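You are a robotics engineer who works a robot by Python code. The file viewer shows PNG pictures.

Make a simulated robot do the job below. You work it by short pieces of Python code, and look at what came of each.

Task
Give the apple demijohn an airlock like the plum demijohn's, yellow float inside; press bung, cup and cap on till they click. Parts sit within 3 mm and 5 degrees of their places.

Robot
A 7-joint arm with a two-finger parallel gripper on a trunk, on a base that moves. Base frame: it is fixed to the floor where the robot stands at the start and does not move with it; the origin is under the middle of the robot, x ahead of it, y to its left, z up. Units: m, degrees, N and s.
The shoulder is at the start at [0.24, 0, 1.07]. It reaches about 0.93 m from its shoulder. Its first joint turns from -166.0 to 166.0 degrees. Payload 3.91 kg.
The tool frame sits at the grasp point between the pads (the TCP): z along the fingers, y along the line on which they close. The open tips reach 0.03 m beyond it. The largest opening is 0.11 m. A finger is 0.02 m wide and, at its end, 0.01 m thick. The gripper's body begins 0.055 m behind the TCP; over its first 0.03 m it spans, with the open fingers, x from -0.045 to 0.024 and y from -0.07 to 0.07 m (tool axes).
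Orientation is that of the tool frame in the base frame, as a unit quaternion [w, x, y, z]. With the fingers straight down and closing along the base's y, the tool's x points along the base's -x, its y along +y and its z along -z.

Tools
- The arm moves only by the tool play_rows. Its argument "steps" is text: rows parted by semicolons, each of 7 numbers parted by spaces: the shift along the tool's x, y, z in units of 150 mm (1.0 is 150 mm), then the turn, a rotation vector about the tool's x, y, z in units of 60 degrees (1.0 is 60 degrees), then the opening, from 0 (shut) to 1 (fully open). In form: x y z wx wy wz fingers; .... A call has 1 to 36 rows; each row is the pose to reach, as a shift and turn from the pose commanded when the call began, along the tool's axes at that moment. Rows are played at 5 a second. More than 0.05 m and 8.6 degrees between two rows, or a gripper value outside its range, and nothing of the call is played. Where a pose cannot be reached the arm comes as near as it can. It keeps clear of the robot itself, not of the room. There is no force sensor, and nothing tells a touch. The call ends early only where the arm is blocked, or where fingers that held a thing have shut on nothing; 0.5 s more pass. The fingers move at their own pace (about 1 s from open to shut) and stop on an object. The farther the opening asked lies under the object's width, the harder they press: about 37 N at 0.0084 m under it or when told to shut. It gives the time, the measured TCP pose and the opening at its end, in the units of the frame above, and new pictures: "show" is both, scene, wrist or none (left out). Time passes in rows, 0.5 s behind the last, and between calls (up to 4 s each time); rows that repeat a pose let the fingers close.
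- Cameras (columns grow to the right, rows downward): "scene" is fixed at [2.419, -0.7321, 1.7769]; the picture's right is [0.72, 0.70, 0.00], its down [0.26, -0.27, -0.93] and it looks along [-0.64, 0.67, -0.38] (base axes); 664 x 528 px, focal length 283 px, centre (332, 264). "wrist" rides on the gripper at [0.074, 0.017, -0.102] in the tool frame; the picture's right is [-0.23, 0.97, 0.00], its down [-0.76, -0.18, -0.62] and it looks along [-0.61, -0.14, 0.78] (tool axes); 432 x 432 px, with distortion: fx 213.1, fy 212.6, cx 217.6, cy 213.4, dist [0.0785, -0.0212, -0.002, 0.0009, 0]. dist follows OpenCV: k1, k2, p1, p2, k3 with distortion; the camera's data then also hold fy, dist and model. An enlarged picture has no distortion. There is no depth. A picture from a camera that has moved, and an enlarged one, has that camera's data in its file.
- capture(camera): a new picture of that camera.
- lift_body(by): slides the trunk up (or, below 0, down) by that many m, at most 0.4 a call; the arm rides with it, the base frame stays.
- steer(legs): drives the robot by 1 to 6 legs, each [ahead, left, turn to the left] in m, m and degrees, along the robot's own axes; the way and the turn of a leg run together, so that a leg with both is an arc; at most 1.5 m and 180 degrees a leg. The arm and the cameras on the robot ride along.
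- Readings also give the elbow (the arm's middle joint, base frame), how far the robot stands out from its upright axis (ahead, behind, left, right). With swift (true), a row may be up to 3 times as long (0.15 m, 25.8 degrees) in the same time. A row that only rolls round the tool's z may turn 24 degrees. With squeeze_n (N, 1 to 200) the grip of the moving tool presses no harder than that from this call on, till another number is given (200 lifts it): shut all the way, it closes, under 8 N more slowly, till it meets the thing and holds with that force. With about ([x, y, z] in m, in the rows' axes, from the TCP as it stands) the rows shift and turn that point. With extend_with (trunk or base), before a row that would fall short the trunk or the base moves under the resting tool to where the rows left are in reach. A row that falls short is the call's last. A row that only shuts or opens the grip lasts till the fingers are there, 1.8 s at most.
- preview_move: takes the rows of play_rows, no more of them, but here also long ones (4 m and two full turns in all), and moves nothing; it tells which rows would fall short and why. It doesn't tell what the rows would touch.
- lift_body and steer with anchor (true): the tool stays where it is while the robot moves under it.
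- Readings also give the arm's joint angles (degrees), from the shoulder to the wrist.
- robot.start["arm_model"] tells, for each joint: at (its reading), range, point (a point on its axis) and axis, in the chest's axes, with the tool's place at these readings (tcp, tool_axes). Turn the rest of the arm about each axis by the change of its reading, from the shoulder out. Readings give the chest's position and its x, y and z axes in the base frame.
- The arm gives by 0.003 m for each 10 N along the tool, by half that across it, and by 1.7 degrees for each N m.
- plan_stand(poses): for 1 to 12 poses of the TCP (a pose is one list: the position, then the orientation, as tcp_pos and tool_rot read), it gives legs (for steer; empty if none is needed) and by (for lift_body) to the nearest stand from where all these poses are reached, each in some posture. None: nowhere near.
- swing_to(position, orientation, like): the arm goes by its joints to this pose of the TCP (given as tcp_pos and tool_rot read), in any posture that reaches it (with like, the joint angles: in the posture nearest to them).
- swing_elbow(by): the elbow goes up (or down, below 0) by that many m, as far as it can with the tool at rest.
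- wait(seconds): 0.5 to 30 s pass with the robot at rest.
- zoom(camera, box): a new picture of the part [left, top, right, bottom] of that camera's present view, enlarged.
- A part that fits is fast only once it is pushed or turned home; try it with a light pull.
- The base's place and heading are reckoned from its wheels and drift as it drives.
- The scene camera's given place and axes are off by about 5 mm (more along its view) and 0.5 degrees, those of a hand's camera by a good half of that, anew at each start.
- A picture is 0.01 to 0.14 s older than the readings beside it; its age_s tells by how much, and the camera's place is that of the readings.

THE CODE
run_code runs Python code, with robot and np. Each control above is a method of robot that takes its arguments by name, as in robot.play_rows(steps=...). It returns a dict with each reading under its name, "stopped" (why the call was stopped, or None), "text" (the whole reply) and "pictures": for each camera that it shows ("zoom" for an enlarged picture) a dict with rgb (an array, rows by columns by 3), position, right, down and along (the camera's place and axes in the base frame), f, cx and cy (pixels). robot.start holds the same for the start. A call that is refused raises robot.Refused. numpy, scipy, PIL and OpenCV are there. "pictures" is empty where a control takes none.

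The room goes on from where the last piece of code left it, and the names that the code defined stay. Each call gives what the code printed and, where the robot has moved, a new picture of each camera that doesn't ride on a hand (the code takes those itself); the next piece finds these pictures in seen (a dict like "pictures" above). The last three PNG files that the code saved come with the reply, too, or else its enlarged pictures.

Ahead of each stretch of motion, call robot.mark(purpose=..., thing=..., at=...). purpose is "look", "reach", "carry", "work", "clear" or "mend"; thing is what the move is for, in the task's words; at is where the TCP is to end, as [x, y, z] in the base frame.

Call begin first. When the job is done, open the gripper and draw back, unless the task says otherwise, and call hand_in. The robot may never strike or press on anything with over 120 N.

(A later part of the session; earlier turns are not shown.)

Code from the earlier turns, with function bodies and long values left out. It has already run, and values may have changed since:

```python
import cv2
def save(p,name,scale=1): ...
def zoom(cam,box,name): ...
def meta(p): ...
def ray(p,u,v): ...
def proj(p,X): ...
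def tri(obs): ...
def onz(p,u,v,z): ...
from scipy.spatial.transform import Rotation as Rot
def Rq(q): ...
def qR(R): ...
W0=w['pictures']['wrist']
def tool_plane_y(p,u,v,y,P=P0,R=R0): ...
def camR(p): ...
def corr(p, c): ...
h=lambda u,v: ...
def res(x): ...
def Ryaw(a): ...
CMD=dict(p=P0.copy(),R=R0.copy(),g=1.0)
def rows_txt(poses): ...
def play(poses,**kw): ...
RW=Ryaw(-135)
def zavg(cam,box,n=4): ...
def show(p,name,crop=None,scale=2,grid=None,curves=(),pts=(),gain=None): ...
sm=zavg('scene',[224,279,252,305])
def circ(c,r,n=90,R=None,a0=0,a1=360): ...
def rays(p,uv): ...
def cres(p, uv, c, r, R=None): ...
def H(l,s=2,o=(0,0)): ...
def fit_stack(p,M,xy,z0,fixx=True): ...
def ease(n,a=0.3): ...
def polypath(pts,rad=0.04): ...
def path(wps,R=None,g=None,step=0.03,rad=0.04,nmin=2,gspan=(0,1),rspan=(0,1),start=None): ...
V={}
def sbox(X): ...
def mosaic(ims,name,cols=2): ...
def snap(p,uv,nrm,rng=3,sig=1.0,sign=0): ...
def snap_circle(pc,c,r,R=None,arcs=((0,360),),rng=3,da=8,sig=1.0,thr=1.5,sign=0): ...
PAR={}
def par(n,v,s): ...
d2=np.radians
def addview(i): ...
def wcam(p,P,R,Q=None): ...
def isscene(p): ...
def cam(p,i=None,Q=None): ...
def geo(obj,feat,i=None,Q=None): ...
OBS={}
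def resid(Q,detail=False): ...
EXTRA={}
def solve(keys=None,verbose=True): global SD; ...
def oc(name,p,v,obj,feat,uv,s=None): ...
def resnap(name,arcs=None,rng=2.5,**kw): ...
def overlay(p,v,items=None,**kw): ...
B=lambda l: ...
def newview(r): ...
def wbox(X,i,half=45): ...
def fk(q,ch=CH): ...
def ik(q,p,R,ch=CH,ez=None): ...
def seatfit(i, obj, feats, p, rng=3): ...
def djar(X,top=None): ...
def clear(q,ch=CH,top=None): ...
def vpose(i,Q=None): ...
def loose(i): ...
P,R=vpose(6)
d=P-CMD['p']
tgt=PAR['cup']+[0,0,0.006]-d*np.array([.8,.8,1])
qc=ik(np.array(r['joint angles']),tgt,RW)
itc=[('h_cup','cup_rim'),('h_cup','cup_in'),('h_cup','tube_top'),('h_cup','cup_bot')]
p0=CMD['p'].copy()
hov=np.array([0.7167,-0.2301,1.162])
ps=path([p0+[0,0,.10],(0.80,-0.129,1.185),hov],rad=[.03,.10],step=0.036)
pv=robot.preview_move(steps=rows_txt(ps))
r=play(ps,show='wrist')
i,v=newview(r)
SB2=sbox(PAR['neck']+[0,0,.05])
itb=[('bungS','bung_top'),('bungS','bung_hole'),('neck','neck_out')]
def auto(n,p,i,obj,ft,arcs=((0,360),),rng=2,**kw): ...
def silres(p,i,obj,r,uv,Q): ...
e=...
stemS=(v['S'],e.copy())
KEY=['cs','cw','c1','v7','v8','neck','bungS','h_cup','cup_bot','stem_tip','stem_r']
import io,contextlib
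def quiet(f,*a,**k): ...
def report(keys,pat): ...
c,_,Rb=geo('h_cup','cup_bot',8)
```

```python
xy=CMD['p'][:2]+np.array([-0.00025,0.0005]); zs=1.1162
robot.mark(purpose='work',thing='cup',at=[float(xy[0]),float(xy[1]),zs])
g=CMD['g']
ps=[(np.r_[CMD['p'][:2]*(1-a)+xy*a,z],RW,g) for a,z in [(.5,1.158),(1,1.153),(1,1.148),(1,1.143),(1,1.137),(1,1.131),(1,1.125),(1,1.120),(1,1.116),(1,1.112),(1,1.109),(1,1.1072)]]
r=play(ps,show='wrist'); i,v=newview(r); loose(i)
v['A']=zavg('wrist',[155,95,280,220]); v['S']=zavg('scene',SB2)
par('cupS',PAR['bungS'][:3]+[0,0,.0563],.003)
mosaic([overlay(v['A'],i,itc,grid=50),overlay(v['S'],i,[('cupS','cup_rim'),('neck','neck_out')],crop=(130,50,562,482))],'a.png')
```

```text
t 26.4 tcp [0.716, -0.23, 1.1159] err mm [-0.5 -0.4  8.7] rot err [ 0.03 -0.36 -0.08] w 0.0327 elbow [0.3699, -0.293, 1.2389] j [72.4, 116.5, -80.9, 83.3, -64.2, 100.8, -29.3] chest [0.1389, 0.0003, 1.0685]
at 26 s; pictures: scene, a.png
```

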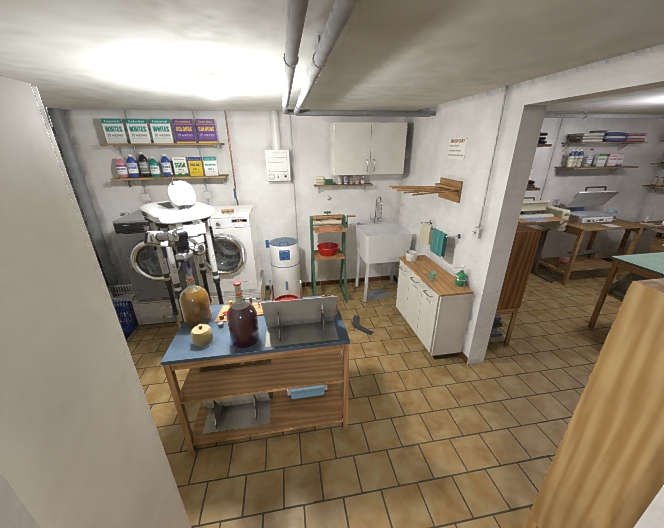

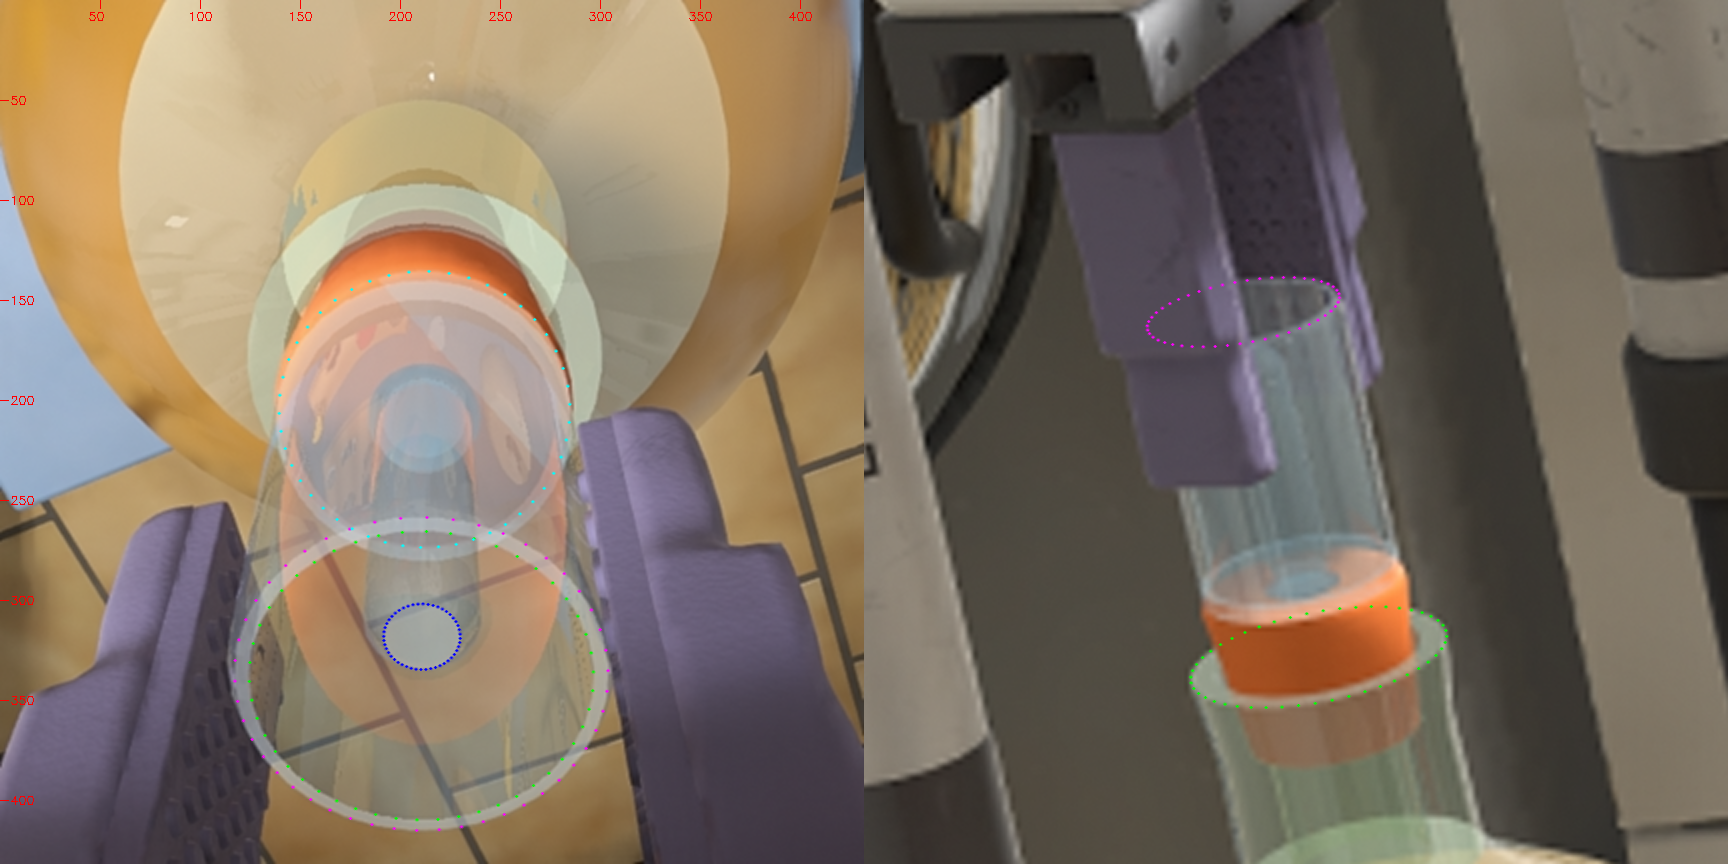

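```python
def shift(a,b,crop):
    x0,y0,x1,y1=crop; A=np.float32(a['rgb'].mean(2)); Bq=np.float32(b['rgb'].mean(2))
    m=cv2.matchTemplate(Bq[y0-12:y1+12,x0-12:x1+12],A[y0:y1,x0:x1],cv2.TM_CCOEFF_NORMED); k=np.unravel_index(m.argmax(),m.shape)
    f=lambda l,c,r_:.5*(l-r_)/(l-2*c+r_)
    return np.round([k[1]-12+f(*m[k[0],k[1]-1:k[1]+2]),k[0]-12+f(*m[k[0]-1:k[0]+2,k[1]])],2),round(float(m.max()),3)
ps=[(np.r_[xy,z],RW,g) for z in (1.112,1.116,1.118)]
r=play(ps,show='wrist'); i,v=newview(r); loose(i)
v['A']=zavg('wrist',[155,95,280,220]); v['S']=zavg('scene',SB2)
print('shift px (2.7 px = 1 mm): finger',shift(V[i-1]['S'],v['S'],(250,220,340,300)),'cup',shift(V[i-1]['S'],v['S'],(325,180,372,230)),'bung',shift(V[i-1]['S'],v['S'],(295,365,420,440)))
mosaic([show(V[i-1]['S'],None,crop=(230,170,450,450),scale=3),show(v['S'],None,crop=(230,170,450,450),scale=3)],'a.png')
```

```text
t 27.2 tcp [0.7164, -0.2301, 1.1159] err mm [-0.  -0.5 -2.1] rot err [ 0.19 -0.17  0.03] w 0.0327 elbow [0.3699, -0.293, 1.2389] j [72.4, 116.7, -80.8, 83.1, -64.0, 101.1, -29.4] chest [0.1405, -0.0001, 1.0691]
shift px (2.7 px = 1 mm): finger (array([-0.07,  0.47]), 0.997) cup (array([-0.09,  0.16]), 0.997) bung (array([-0.02,  0.01]), 0.999)
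at 27 s; pictures: scene, a.png
```

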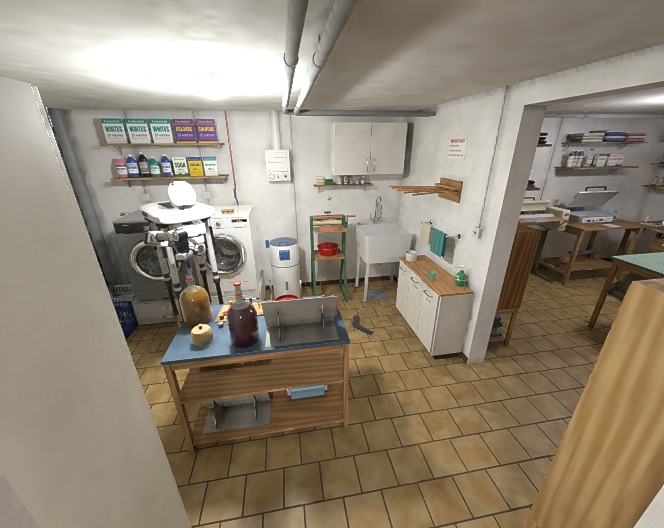

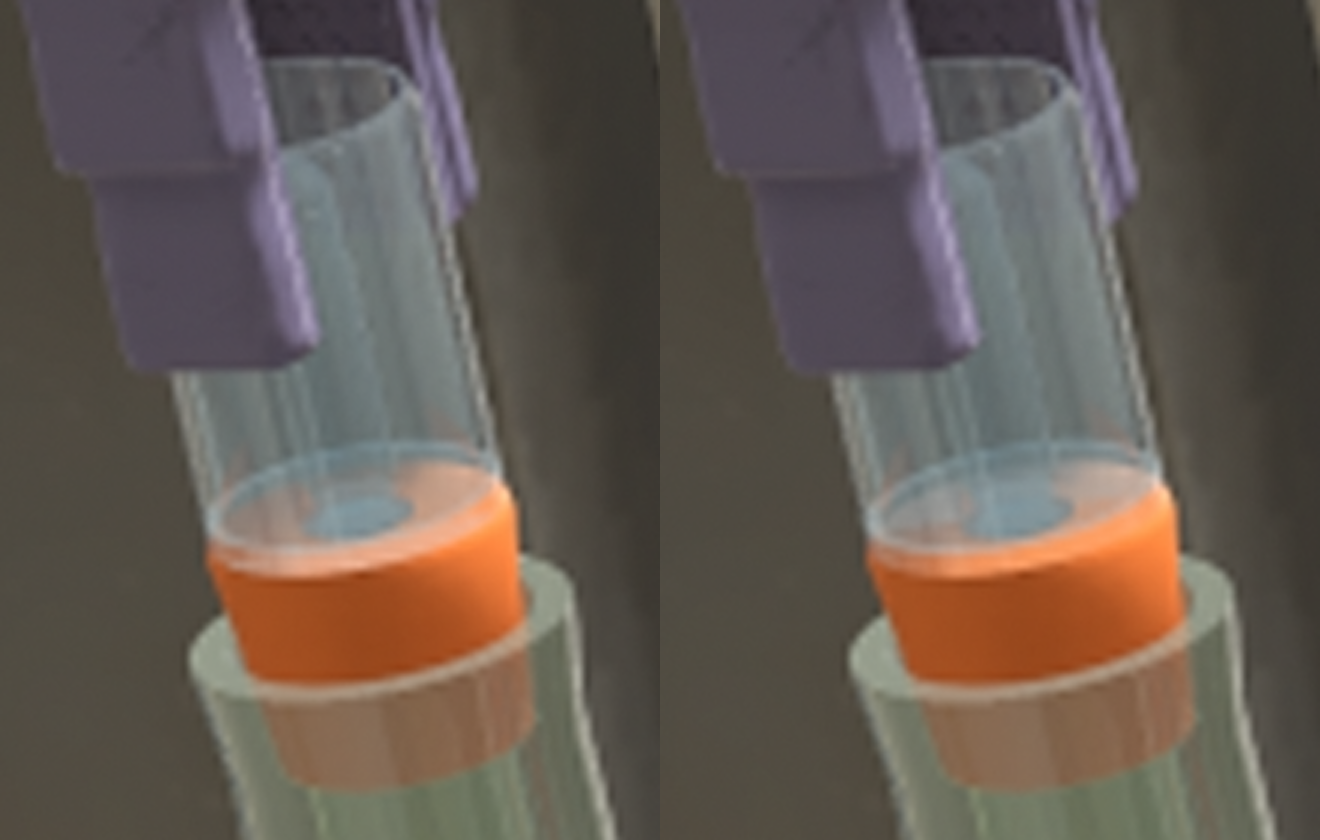

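```python
tgt=PAR['float']+[0,0,0.03-0.0065]-PAR['c1'][:3]; print(tgt)
p0=CMD['p'].copy()
robot.mark(purpose='clear',thing='cup',at=[float(a) for a in p0])
ps=path([p0+[.003,.004,.06],(tgt[0]+.002,tgt[1]-.02,1.06),(tgt[0],tgt[1],0.88),tgt],g=0.4,rad=[.035,.12,.04],step=0.036,gspan=(.3,.7),start=(p0,RW,.5))
# ease the last centimetres
print(len(ps),[np.round(p[0],3).tolist() for p in ps[:6]],[round(p[0][2],3) for p in ps[-6:]])
q=np.array(r['joint angles']); cl=[]
for p_,_,_ in ps: q=ik(q,p_,RW); cl.append(clear(q,top=1.111))
print(np.array(cl).T)
pv=robot.preview_move(steps=rows_txt(ps)); print(pv['text'])
assert 'every row is in reach' in pv['text'] and np.min(cl)>0.005
r=play([(p0,RW,.5)])
robot.mark(purpose='reach',thing='yellow float',at=[float(a) for a in tgt])
r=play(ps+[(tgt,RW,0.4),(tgt,RW,0.145)],show='wrist'); i,v=newview(r)
par('h_float',[0,0,.0235,0,0],[.003,.001,.003,d2(2),d2(2)])
itf=[('h_float','float_top'),('h_float','float_bot')]
v['A']=zavg('wrist',[172,120,262,210]); v['S']=zavg('scene',SB2)
mosaic([overlay(v['A'],i,itf,grid=50),overlay(v['S'],i,[('cupS','cup_rim'),('neck','neck_out')],crop=(130,50,562,482))],'a.png')
```

```text
[0.70011079 0.00016932 0.80890231]
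20 [[0.717, -0.229, 1.121], [0.717, -0.229, 1.132], [0.718, -0.227, 1.149], [0.718, -0.214, 1.166], [0.716, -0.186, 1.155], [0.714, -0.156, 1.138]] [np.float64(0.895), np.float64(0.864), np.float64(0.84), np.float64(0.823), np.float64(0.812), np.float64(0.809)]
[[0.172 0.181 0.196 0.21  0.202 0.192 0.184 0.177 0.17  0.162 0.151 0.138 0.124 0.111 0.101 0.095 0.092 0.091 0.09  0.09 ]
 [0.008 0.008 0.01  0.025 0.015 0.024 0.051 0.074 0.087 0.099 0.101 0.101 0.103 0.095 0.089 0.09  0.09  0.09  0.09  0.09 ]]
every row is in reach
t 28.0 tcp [0.7168, -0.2293, 1.1179] err mm [ 0.3  0.3 -0.1] rot err [ 0.19 -0.17  0.03] w 0.0548 elbow [0.3694, -0.293, 1.2348] j [72.2, 116.8, -80.7, 82.8, -63.9, 101.3, -29.5] chest [0.1404, -0.0001, 1.0696]
t 33.0 tcp [0.6998, -0.0008, 0.8085] err mm [-0.3 -1.  -0.4] rot err [ 0.32  0.13 -0.08] w 0.0205 elbow [0.476, -0.2715, 1.1003] j [54.5, 96.4, -102.8, 111.6, -88.6, 75.5, 11.3] chest [0.1403, -0.0001, 1.0691]
at 33 s; pictures: scene, a.png
```

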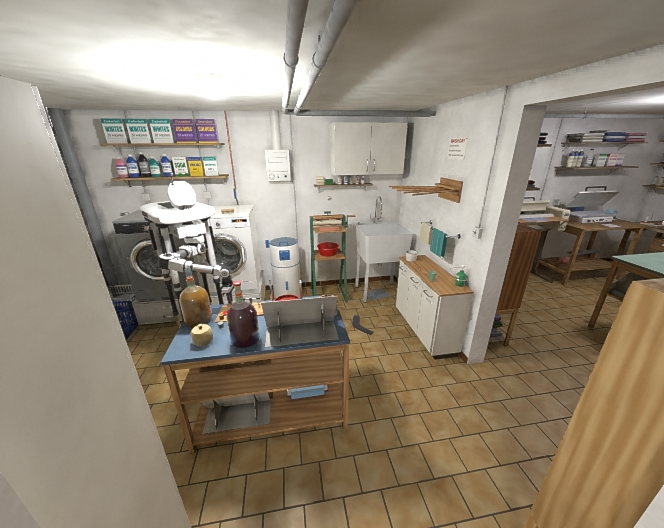

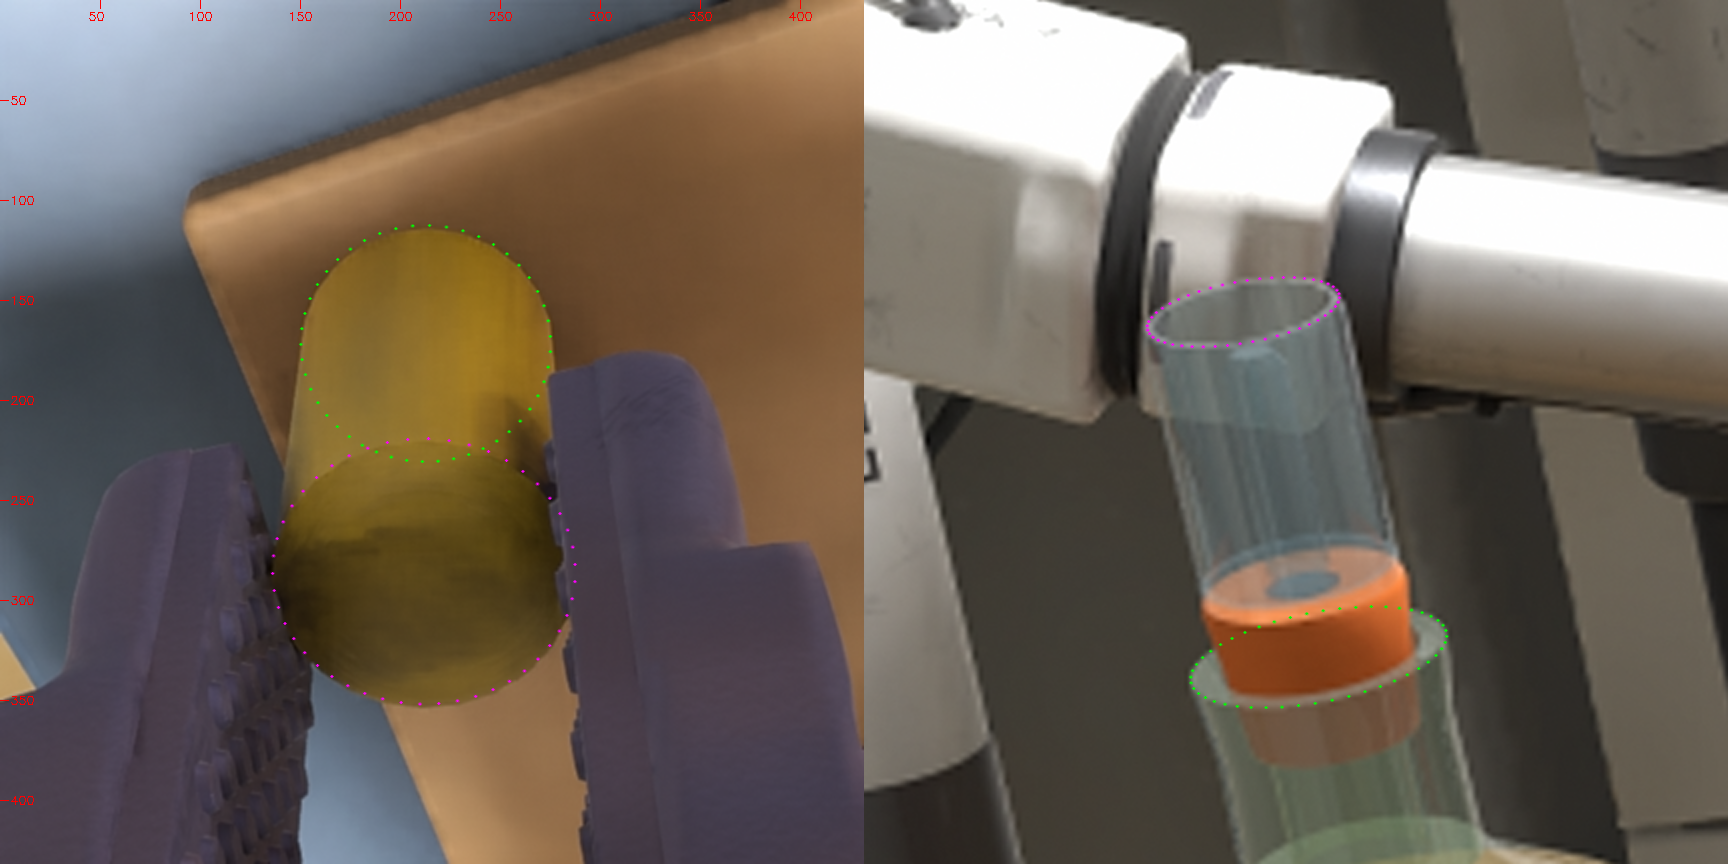

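```python
par('cupS',np.r_[PAR['bungS'][:3]+[0,0,.0563],0,0],[.003]*3+[d2(1)]*2)
auto('us11',v['S'],i,'cupS','cup_rim',sign=-1,rng=1.5)
p0=CMD['p'].copy(); hov=np.array([0.7165,-0.2298,1.186])
ps=path([p0+[0,0,.07],(0.707,-0.10,1.205),hov],rad=[.04,.10],step=0.036); print(len(ps))
pv=robot.preview_move(steps=rows_txt(ps)); print(pv['text'])
print('float clearance',[round(float(djar(p-[0,0,.062],1.111)),3) for p,_,_ in ps])
assert 'every row is in reach' in pv['text']
robot.mark(purpose='carry',thing='yellow float',at=[0.7165,-0.2298,1.1415])
r=play(ps,show='wrist'); i,v=newview(r)
SB3=sbox(PAR['neck']+[0,0,.075])
v['A']=zavg('wrist',[172,110,262,200]); v['S']=zavg('scene',SB3)
itu=[('cupS','cup_rim'),('cupS','cup_in'),('cupS','tube_top')]
mosaic([overlay(v['A'],i,itf+itu,grid=50),overlay(v['S'],i,itf+itu,crop=(130,50,562,482),grid=50)],'a.png'); print(i)
```

```text
19
every row is in reach
float clearance [0.15, 0.15, 0.15, 0.148, 0.142, 0.132, 0.122, 0.111, 0.107, 0.111, 0.122, 0.129, 0.106, 0.077, 0.047, 0.024, 0.015, 0.014, 0.013]
t 37.2 tcp [0.7165, -0.23, 1.1861] err mm [ 0.  -0.2  0.1] rot err [0.06 0.15 0.03] w 0.0205 elbow [0.3905, -0.2803, 1.2438] j [67.8, 117.4, -73.5, 73.3, -66.6, 112.1, -30.8] chest [0.1402, -0.0001, 1.0691]
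12
at 37 s; pictures: scene, a.png
```

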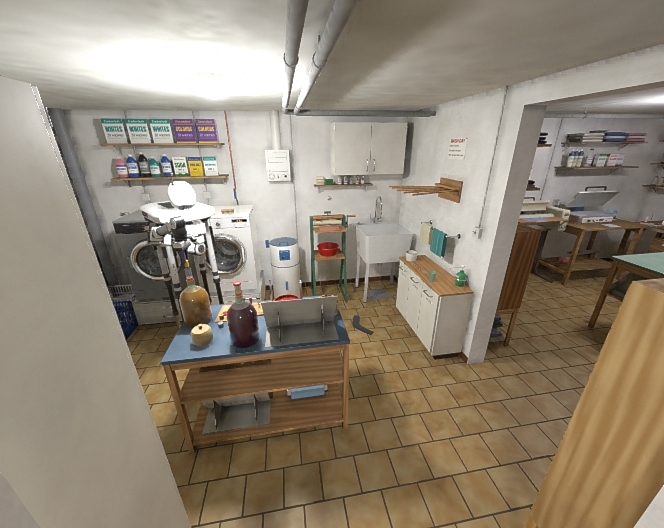

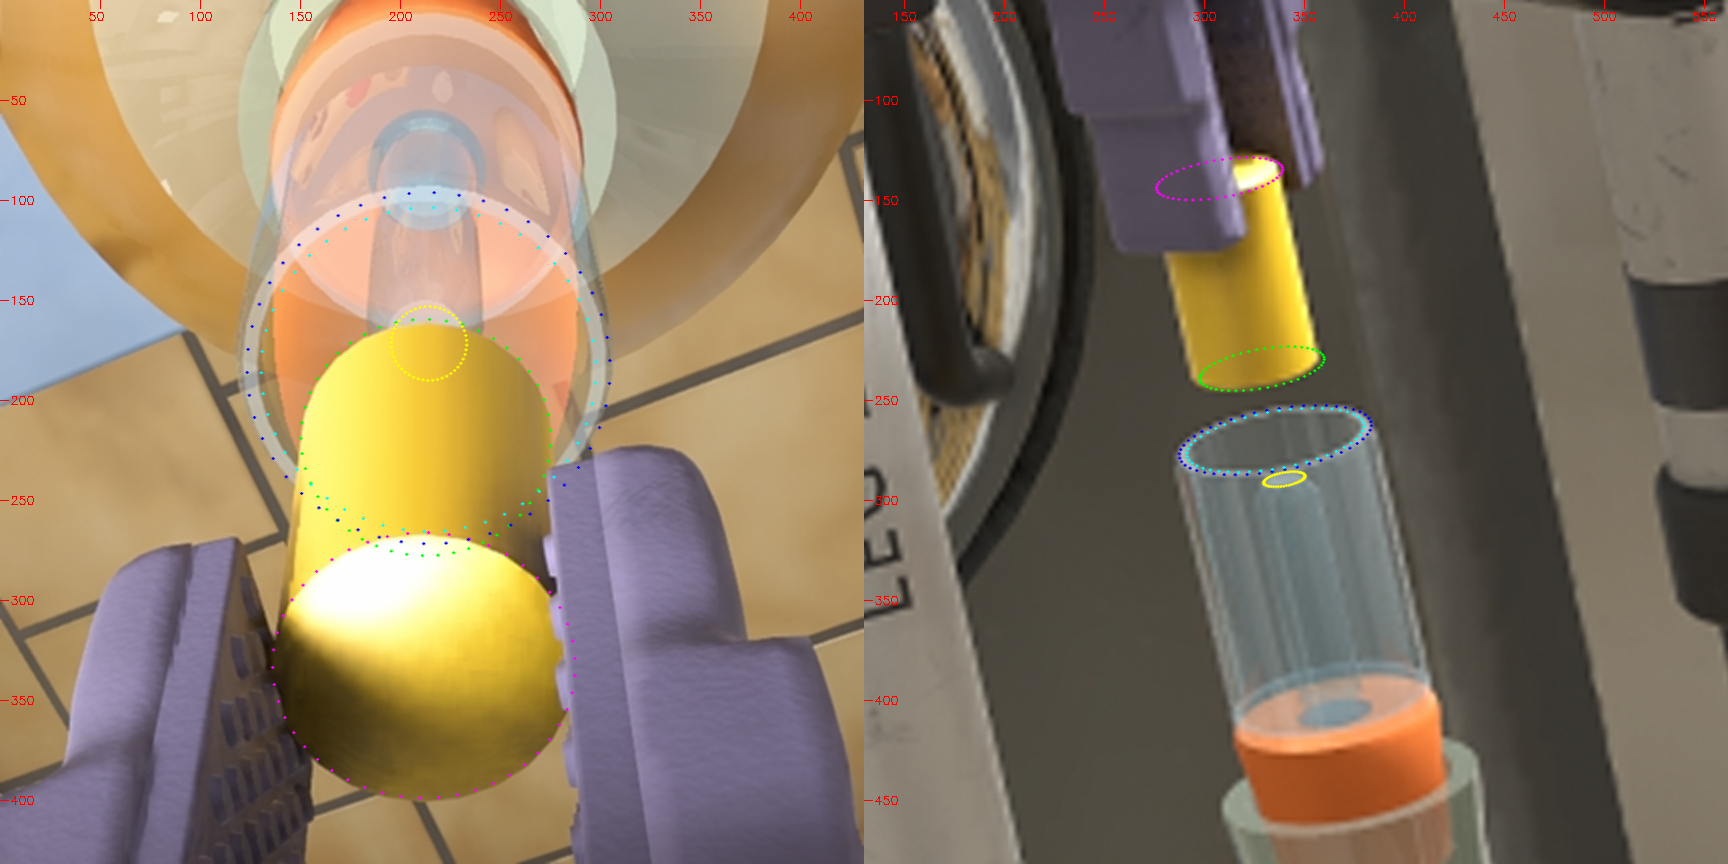

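```python
oc('u12',v['A'],12,'cupS','cup_rim',H([(290,487),(250,410),(245,340),(280,255),(350,200),(425,185),(510,204),(578,265),(606,350),(592,440)]))
auto('hf12',v['A'],12,'h_float','float_top',arcs=[(-60,60),(120,240)],rng=3); auto('hf12b',v['A'],12,'h_float','float_bot',arcs=[(120,270)],rng=4)
oc('hf12s',v['S'],12,'h_float','float_bot',H([(1197-864,384),(1225-864,390),(1270-864,385),(1305-864,373),(1319-864,360)],o=(130,50)))
KEY=['c1','v12','cupS','h_float']
quiet(solve,KEY)
resnap('u12',rng=2,sign=-1); resnap('hf12s',rng=2); auto('u12i',v['A'],12,'cupS','cup_in',arcs=OBS['u12']['arcs'],sign=1)
quiet(solve,KEY+['cs','cw','neck','bungS','v8']); report(KEY,['11','12'])
c,_,Rb=geo('h_float','float_bot',12); t_,_,Rc=geo('cupS','tube_top'); print('float axis',Rb[:,2],'cup axis',Rc[:,2],'to tube',(t_-c)*1e3)
P,R=vpose(12); dz=PAR['cupS'][2]+0.0012-(P[2]-0.03); print(dz)
off=(t_-c)[:2]; assert np.linalg.norm(off)<0.002 and Rb[2,2]>np.cos(d2(2)) and -0.047<dz<-0.042
tgt=CMD['p']+np.r_[off,dz]; print(tgt)
r=play(path([np.r_[tgt[:2],1.176],tgt],step=.009,rad=.005),show='wrist'); i,v=newview(r)
v['A']=zavg('wrist',[167,115,267,215]); v['S']=zavg('scene',SB3)
mosaic([overlay(v['A'],i,itf+itu[:1],grid=50),show(v['S'],None,crop=(130,50,562,482),grid=50)],'a.png')
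```

```text
c1 [-0.1  -0.11  0.06  2.24 -2.03 -0.82] +- [0.04 0.05 0.07 0.32 0.27 0.25]
v12 [-0.06 -0.52  0.33 -0.9   3.35  0.91] +- [0.39 0.21 0.22 1.48 1.5  1.52]
cupS [ 716.2  -230.17 1110.03   -0.25    7.97] +- [0.41 0.19 0.22 7.16 7.13]
h_float [-0.19 -0.06 23.49 -0.33 -4.25] +- [0.09 0.04 0.16 1.43 1.24]
{'read11': (1.04, 12), 'read12': (0.51, 12), 'k11': (0.58, 2), 'us11': (0.64, 28), 'u12': (0.25, 25), 'hf12': (0.27, 30), 'hf12b': (0.46, 18), 'hf12s': (0.28, 17), 'u12i': (0.24, 25)}
float axis [0.00409136 0.00189675 0.99998983] cup axis [0.007969   0.00024614 0.99996822] to tube [  0.15966321   0.39595216 -22.91975019]
-0.045158964400999535
[ 0.71665966 -0.22940405  1.14084104]
t 38.9 tcp [0.7154, -0.2296, 1.1409] err mm [-1.3 -0.2  0.1] rot err [-0.04  0.11 -0.08] w 0.0205 elbow [0.3864, -0.293, 1.2241] j [70.0, 113.9, -74.9, 79.8, -68.1, 108.0, -28.4] chest [0.1403, -0.0001, 1.0691]
at 39 s; pictures: scene, a.png
```

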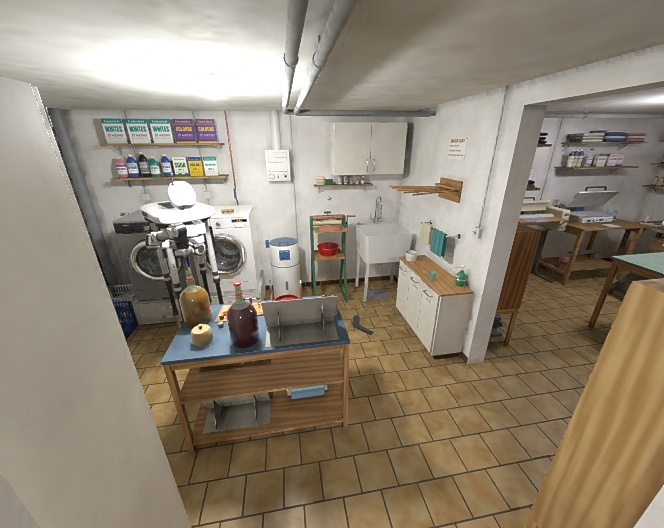

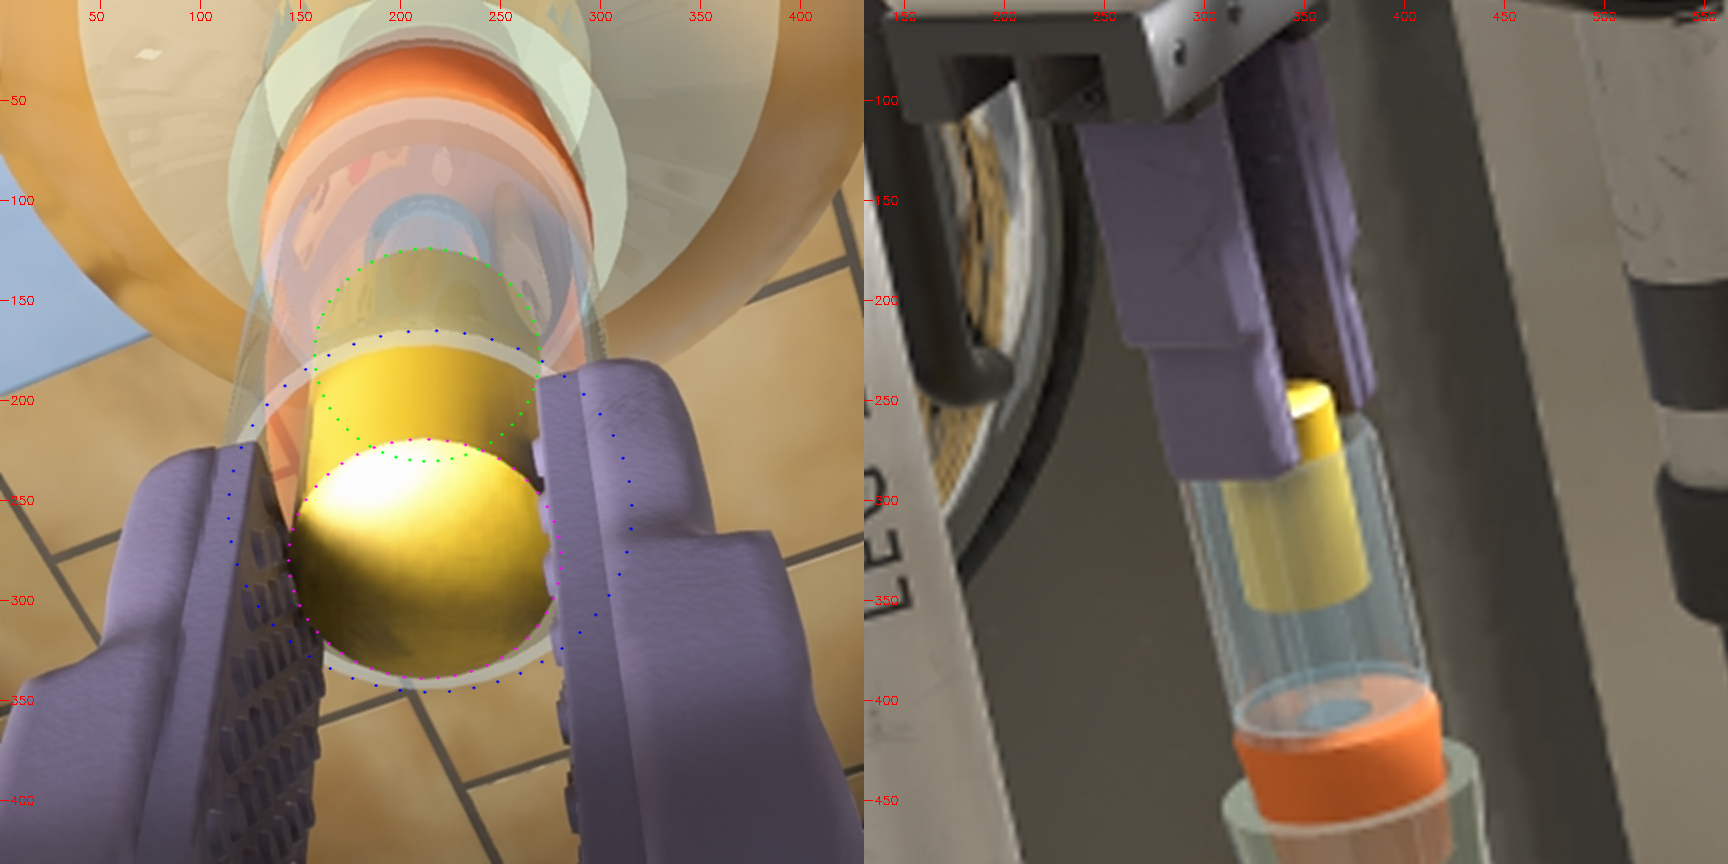

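```python
robot.mark(purpose='clear',thing='yellow float',at=[float(a) for a in CMD['p']])
r=play([(CMD['p'],RW,.52)],show='wrist'); i,v=newview(r)
v['A']=zavg('wrist',[167,115,267,215]); v['S']=zavg('scene',SB3)
par('floatS',np.r_[PAR['cupS'][:3]-[0,0,.006],0,0],[.003]*3+[d2(4)]*2)
itF=[('floatS','float_top'),('floatS','float_bot')]
mosaic([overlay(v['A'],i,itF+itu[:1],grid=50),overlay(v['S'],i,itF,crop=(130,50,562,482),grid=50)],'a.png'); print(i)
```

```text
t 39.9 tcp [0.7154, -0.2296, 1.1409] err mm [-1.3 -0.2  0.1] rot err [ 0.06  0.15 -0.08] w 0.0574 elbow [0.3864, -0.293, 1.2241] j [70.0, 113.9, -74.9, 79.8, -68.1, 108.0, -28.4] chest [0.1403, -0.0001, 1.0691]
14
at 40 s; pictures: scene, a.png
```

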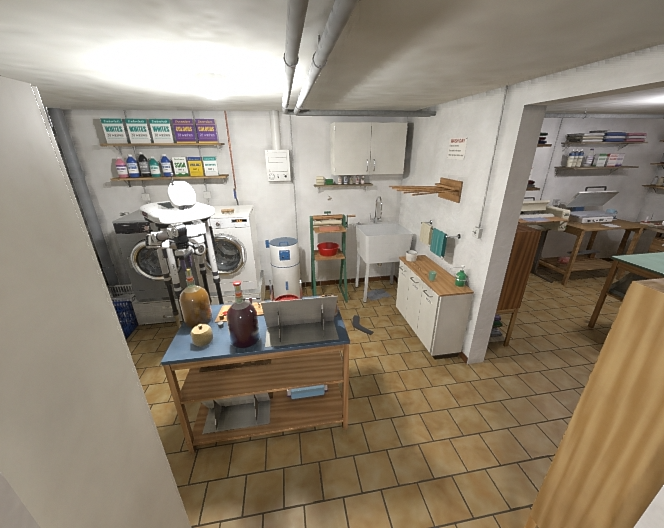

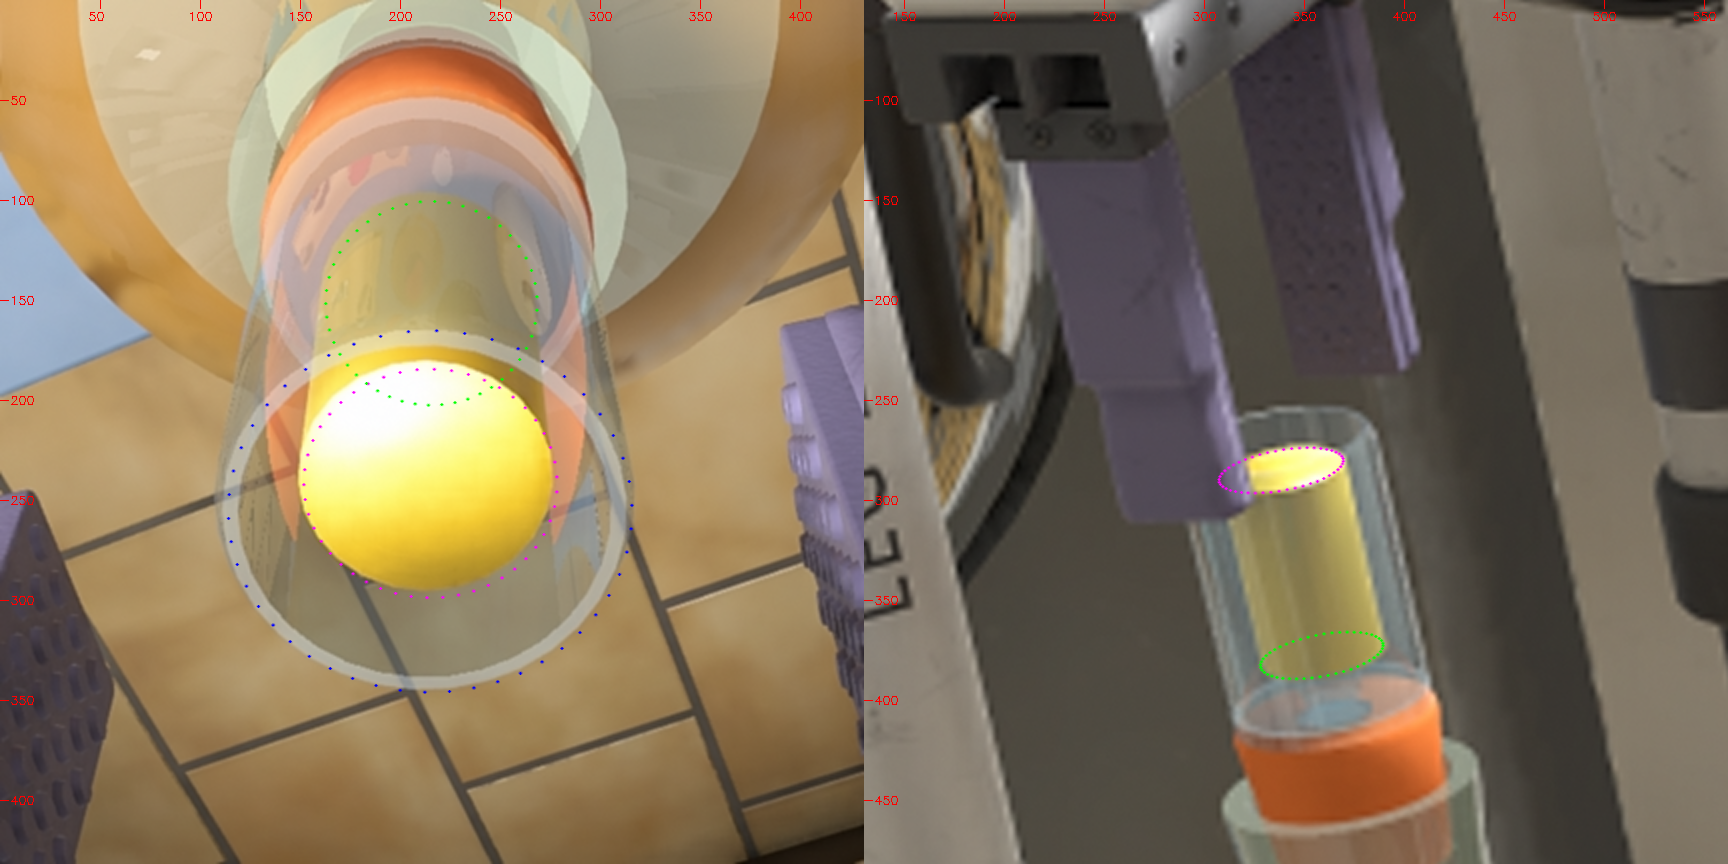

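```python
auto('u14',v['A'],14,'cupS','cup_rim',rng=3,sign=-1); auto('u14i',v['A'],14,'cupS','cup_in',rng=3,sign=1)
oc('F14',v['A'],14,'floatS','float_top',H([(425,360),(515,392),(553,475),(515,558),(425,591),(335,557),(299,475),(335,394)]))
oc('F14b',v['A'],14,'floatS','float_bot',H([(335,250),(370,207),(430,192),(480,205)]))
auto('F14s',v['S'],14,'floatS','float_bot',arcs=[(-100,65)],rng=3)
KEY=['v14','cupS','floatS']; quiet(solve,KEY); resnap('F14'); resnap('F14b'); resnap('u14',sign=-1,rng=1.5); resnap('u14i',sign=1,rng=1.5); quiet(solve,KEY); report(KEY,['14'])
print('float rel cup rim mm',(PAR['floatS'][:3]-PAR['cupS'][:3])*1e3,'tilt deg',np.degrees(PAR['floatS'][3:]))
tgt=PAR['cap']+[0,0,0.03-0.0095]-PAR['c1'][:3]; print(tgt)
p0=CMD['p'].copy()
ps=path([p0+[.02,.035,.025],(tgt[0],tgt[1]+.0,1.07),(tgt[0],tgt[1],0.86),tgt],rad=[.035,.10,.04],step=0.036)
print(len(ps),[np.round(p[0],3).tolist() for p in ps[:6]])
q=np.array(r['joint angles']); cl=[]
for p_,_,_ in ps: q=ik(q,p_,RW); cl.append(clear(q,top=1.111))
print(np.array(cl).T, np.round(q,1),fk(q)[2][3])
for ez in (1.0,1.03,1.06,1.1,1.14): print(ez,clear(ik(q,tgt,RW,ez=ez),top=1.111))
print('holder in tool',RW.T@(PAR['cup']-tgt))
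pv=robot.preview_move(steps=rows_txt(ps)); print(pv['text'])
```

```text
v14 [ 0.26 -0.41  0.12 -0.94  2.74 -0.79] +- [0.08 0.07 0.17 1.42 1.47 1.51]
cupS [ 716.22 -230.15 1110.04    2.44    0.51] +- [0.04 0.03 0.12 4.1  4.03]
floatS [ 716.7  -229.91 1104.03    0.97   -1.23] +- [0.07 0.05 0.11 2.16 2.2 ]
{'read14': (0.8, 12), 'u14': (0.27, 45), 'u14i': (0.23, 45), 'F14': (0.22, 40), 'F14b': (0.13, 10), 'F14s': (0.22, 20)}
float rel cup rim mm [ 0.47981072  0.24401355 -6.0031571 ] tilt deg [ 0.05562114 -0.07041468]
[ 0.77092857 -0.0766035   0.77975341]
18 [[0.718, -0.227, 1.143], [0.723, -0.218, 1.149], [0.732, -0.202, 1.155], [0.741, -0.177, 1.151], [0.749, -0.151, 1.13], [0.757, -0.125, 1.108]]
[[0.184 0.187 0.189 0.182 0.166 0.149 0.13  0.109 0.087 0.065 0.046 0.034 0.032 0.031 0.027 0.018 0.011 0.009]
 [0.007 0.009 0.016 0.029 0.052 0.073 0.074 0.08  0.069 0.06  0.059 0.042 0.033 0.033 0.033 0.033 0.033 0.033]] [  54.4   90.3 -102.7   93.9  -90.5   77.3   -5.5] [ 0.47759338 -0.27267473  1.06433499]
1.0 (np.float64(-0.007), np.float64(0.033))
1.03 (np.float64(-0.0), np.float64(0.033))
1.06 (np.float64(0.008), np.float64(0.033))
1.1 (np.float64(0.019), np.float64(0.033))
1.14 (np.float64(0.031), np.float64(0.033))
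holder in tool [-0.00390872  0.05644771 -0.05552608]
every row is in reach
at 40 s; pictures: scene
```

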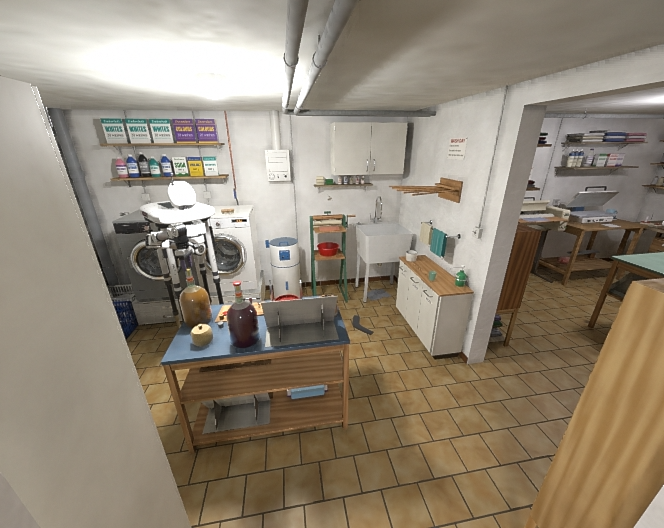

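```python
RC=Ryaw(-100)
pa=np.array([0.752,-0.165,1.15]); Ra=Ryaw(-127)
ps1=path([p0+[.018,.022,.014],pa],R=Ra,step=.024,rad=.03,rspan=(.3,1))
q=np.array(r['joint angles']); cl=[]
for p_,R_,_ in ps1: q=ik(q,p_,R_); cl.append(clear(q,top=1.111))
print(len(ps1),np.array(cl).T)
pb=np.array([tgt[0],tgt[1],0.835])
for ez in (1.15,1.18,1.2):
    qb=ik(ik(q,pb,RC),pb,RC,ez=ez); qc=ik(qb,tgt,RC)
    print(ez,np.round(qb,1),clear(qc,top=1.111)); print(np.array([clear(q+(qb-q)*t,top=1.111) for t in np.linspace(0,1,15)]).T)
print([np.round(fk(q+(qb-q)*t)[0],3).tolist() for t in np.linspace(0,1,8)])
print('holder in tool',RC.T@(PAR['cup']-tgt))
```

```text
5 [[0.184 0.185 0.183 0.179 0.177]
 [0.007 0.012 0.025 0.04  0.048]]
1.15 [  52.8  104.6 -108.4   95.3  -76.4   70.9  -42.2] (np.float64(0.025), np.float64(0.035))
[[0.177 0.161 0.144 0.128 0.111 0.095 0.079 0.064 0.051 0.039 0.031 0.027 0.027 0.031 0.035]
 [0.048 0.057 0.063 0.05  0.046 0.051 0.044 0.039 0.038 0.044 0.034 0.028 0.025 0.03  0.035]]
1.18 [  50.6  110.1 -114.5   95.3  -70.3   65.2  -44. ] (np.float64(0.034), np.float64(0.035))
[[0.177 0.162 0.146 0.131 0.115 0.1   0.086 0.072 0.06  0.049 0.041 0.036 0.035 0.036 0.04 ]
 [0.048 0.059 0.065 0.055 0.053 0.059 0.052 0.048 0.048 0.051 0.04  0.034 0.03  0.033 0.035]]
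1.2 [  48.5  113.9 -119.1   95.3  -65.6   61.3  -45.8] (np.float64(0.04), np.float64(0.035))
[[0.177 0.162 0.147 0.132 0.118 0.104 0.09  0.078 0.066 0.057 0.049 0.044 0.042 0.042 0.044]
 [0.048 0.061 0.067 0.058 0.059 0.065 0.058 0.055 0.055 0.055 0.045 0.038 0.034 0.035 0.035]]
[[0.752, -0.165, 1.15], [0.771, -0.147, 1.107], [0.784, -0.131, 1.062], [0.792, -0.116, 1.016], [0.795, -0.103, 0.969], [0.792, -0.092, 0.923], [0.784, -0.083, 0.878], [0.771, -0.077, 0.835]]
holder in tool [-0.03557891  0.0439973  -0.05552608]
at 40 s; pictures: none, as the robot has not moved
```

```python
pc=cam(sm)
for z in (0.8,0.83,0.86,0.89,0.92): print(z,np.round(onz(pc,372,382,z),3),np.round(onz(pc,534,375,z),3))
mosaic([show(V[0]['tiles'][1],None),show(V[6]['full'],None)],'a.png')
mosaic([show(V[14]['full'],None)],'b.png',1)
pc=cam(V[0]['tiles'][1],0)
print([np.round(onz(cam(W0,0),*h(u,w_),.75),3) for u,w_ in [(447,412),(545,441),(407,487)]])
```

```text
0.8 [0.75  0.052 0.8  ] [0.796 0.104 0.8  ]
0.83 [0.801 0.028 0.83 ] [0.845 0.078 0.83 ]
0.86 [0.852 0.004 0.86 ] [0.895 0.053 0.86 ]
0.89 [ 0.903 -0.02   0.89 ] [0.944 0.027 0.89 ]
0.92 [ 0.954 -0.044  0.92 ] [0.994 0.001 0.92 ]
[array([0.736, 0.075, 0.75 ]), array([0.817, 0.198, 0.75 ]), array([ 0.863, -0.015,  0.75 ])]
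at 40 s; pictures: a.png, b.png
```

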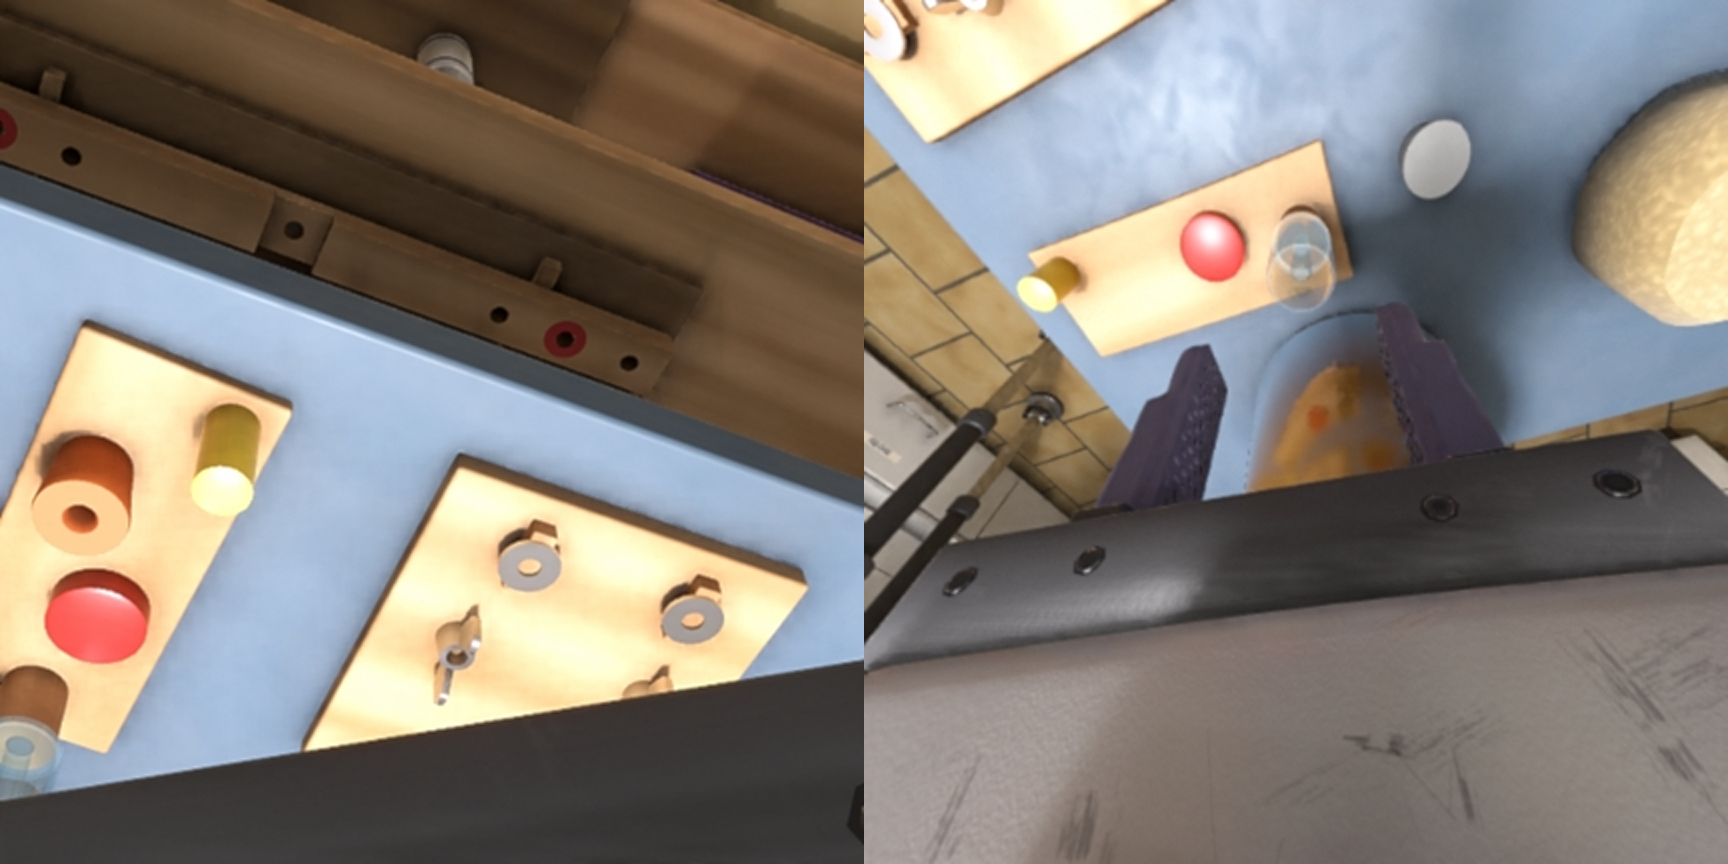

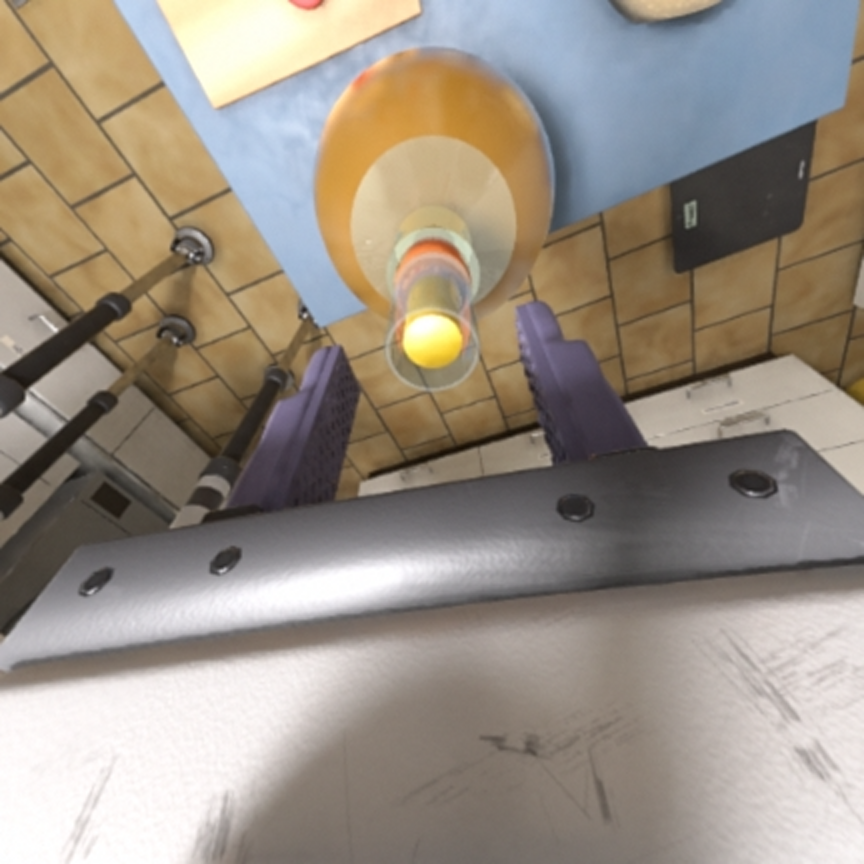

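```python
robot.mark(purpose='reach',thing='cap',at=[float(a) for a in tgt])
r=play(ps1)
qa=np.array(r['joint angles']); qb=ik(ik(qa,pb,RC),pb,RC,ez=1.195)
cl=[clear(qa+(qb-qa)*t,top=1.111) for t in np.linspace(0,1,15)]; assert np.min(cl)>0.02
r=robot.swing_to(position=[float(a) for a in pb],orientation=[float(a) for a in qR(RC)],like=[float(a) for a in qb]); print(r['text'])
CMD.update(p=pb.copy(),R=RC.copy())
r['pictures']=robot.capture(camera='wrist')['pictures']
i,v=newview(r); print(i)
v['A']=zavg('wrist',wbox(PAR['cap'],i,40))
auto('c15',v['A'],i,'cap','cap_top',rng=9); quiet(solve,['v%d'%i]); resnap('c15',rng=2); auto('c15b',v['A'],i,'cap','cap_bot',arcs=[(40,150)],rng=3); quiet(solve,['v%d'%i,'cap']); report(['v%d'%i,'cap'],['15'])
P,R=vpose(i); print('cap from tcp',(PAR['cap']-P)*1e3)
mosaic([overlay(v['A'],i),show(v['full'],None)],'a.png')
```

```text
t 41.3 tcp [0.751, -0.1652, 1.1512] err mm [-1.  -0.2  1.2] rot err [ 0.31 -0.1   0.08] w 0.0574 elbow [0.4281, -0.2665, 1.2283] j [60.7, 114.8, -75.6, 76.5, -67.8, 108.4, -30.4] chest [0.1403, -0.0001, 1.0691]
time: 43.1
tcp_pos: [0.772, -0.0753, 0.835]
tool_rot: [-0.002, 0.767, 0.642, 0.002]
width: 0.0574
joint angles: [49.4, 112.3, -117.2, 95.3, -67.5, 62.7, -45.0]
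elbow: [0.4826, -0.2369, 1.1919]
trunk travel left (down, up): [-0.585, 0.097]
robot x, y, heading: [-0.0001, -0.0019, -0.1]
stands out: [0.83, 0.34, 0.34, 0.34]
chest position: [0.1397, -0.0001, 1.0707]
chest axes: [[1.0, 0.0, 0.0001], [0.0, 1.0, 0.0], [-0.0001, 0.0, 1.0]]
15
v15 [ 0.29  0.93 -0.42  2.55  0.87 -0.47] +- [0.11 0.12 0.16 1.35 1.41 1.51]
cap [770.83 -76.72 759.32] +- [0.01 0.01 0.04]
{'read15': (0.66, 12), 'c15': (0.27, 45), 'c15b': (0.77, 13)}
cap from tcp [ -0.28687278  -0.92943971 -75.33019197]
at 43 s; pictures: scene, a.png
```

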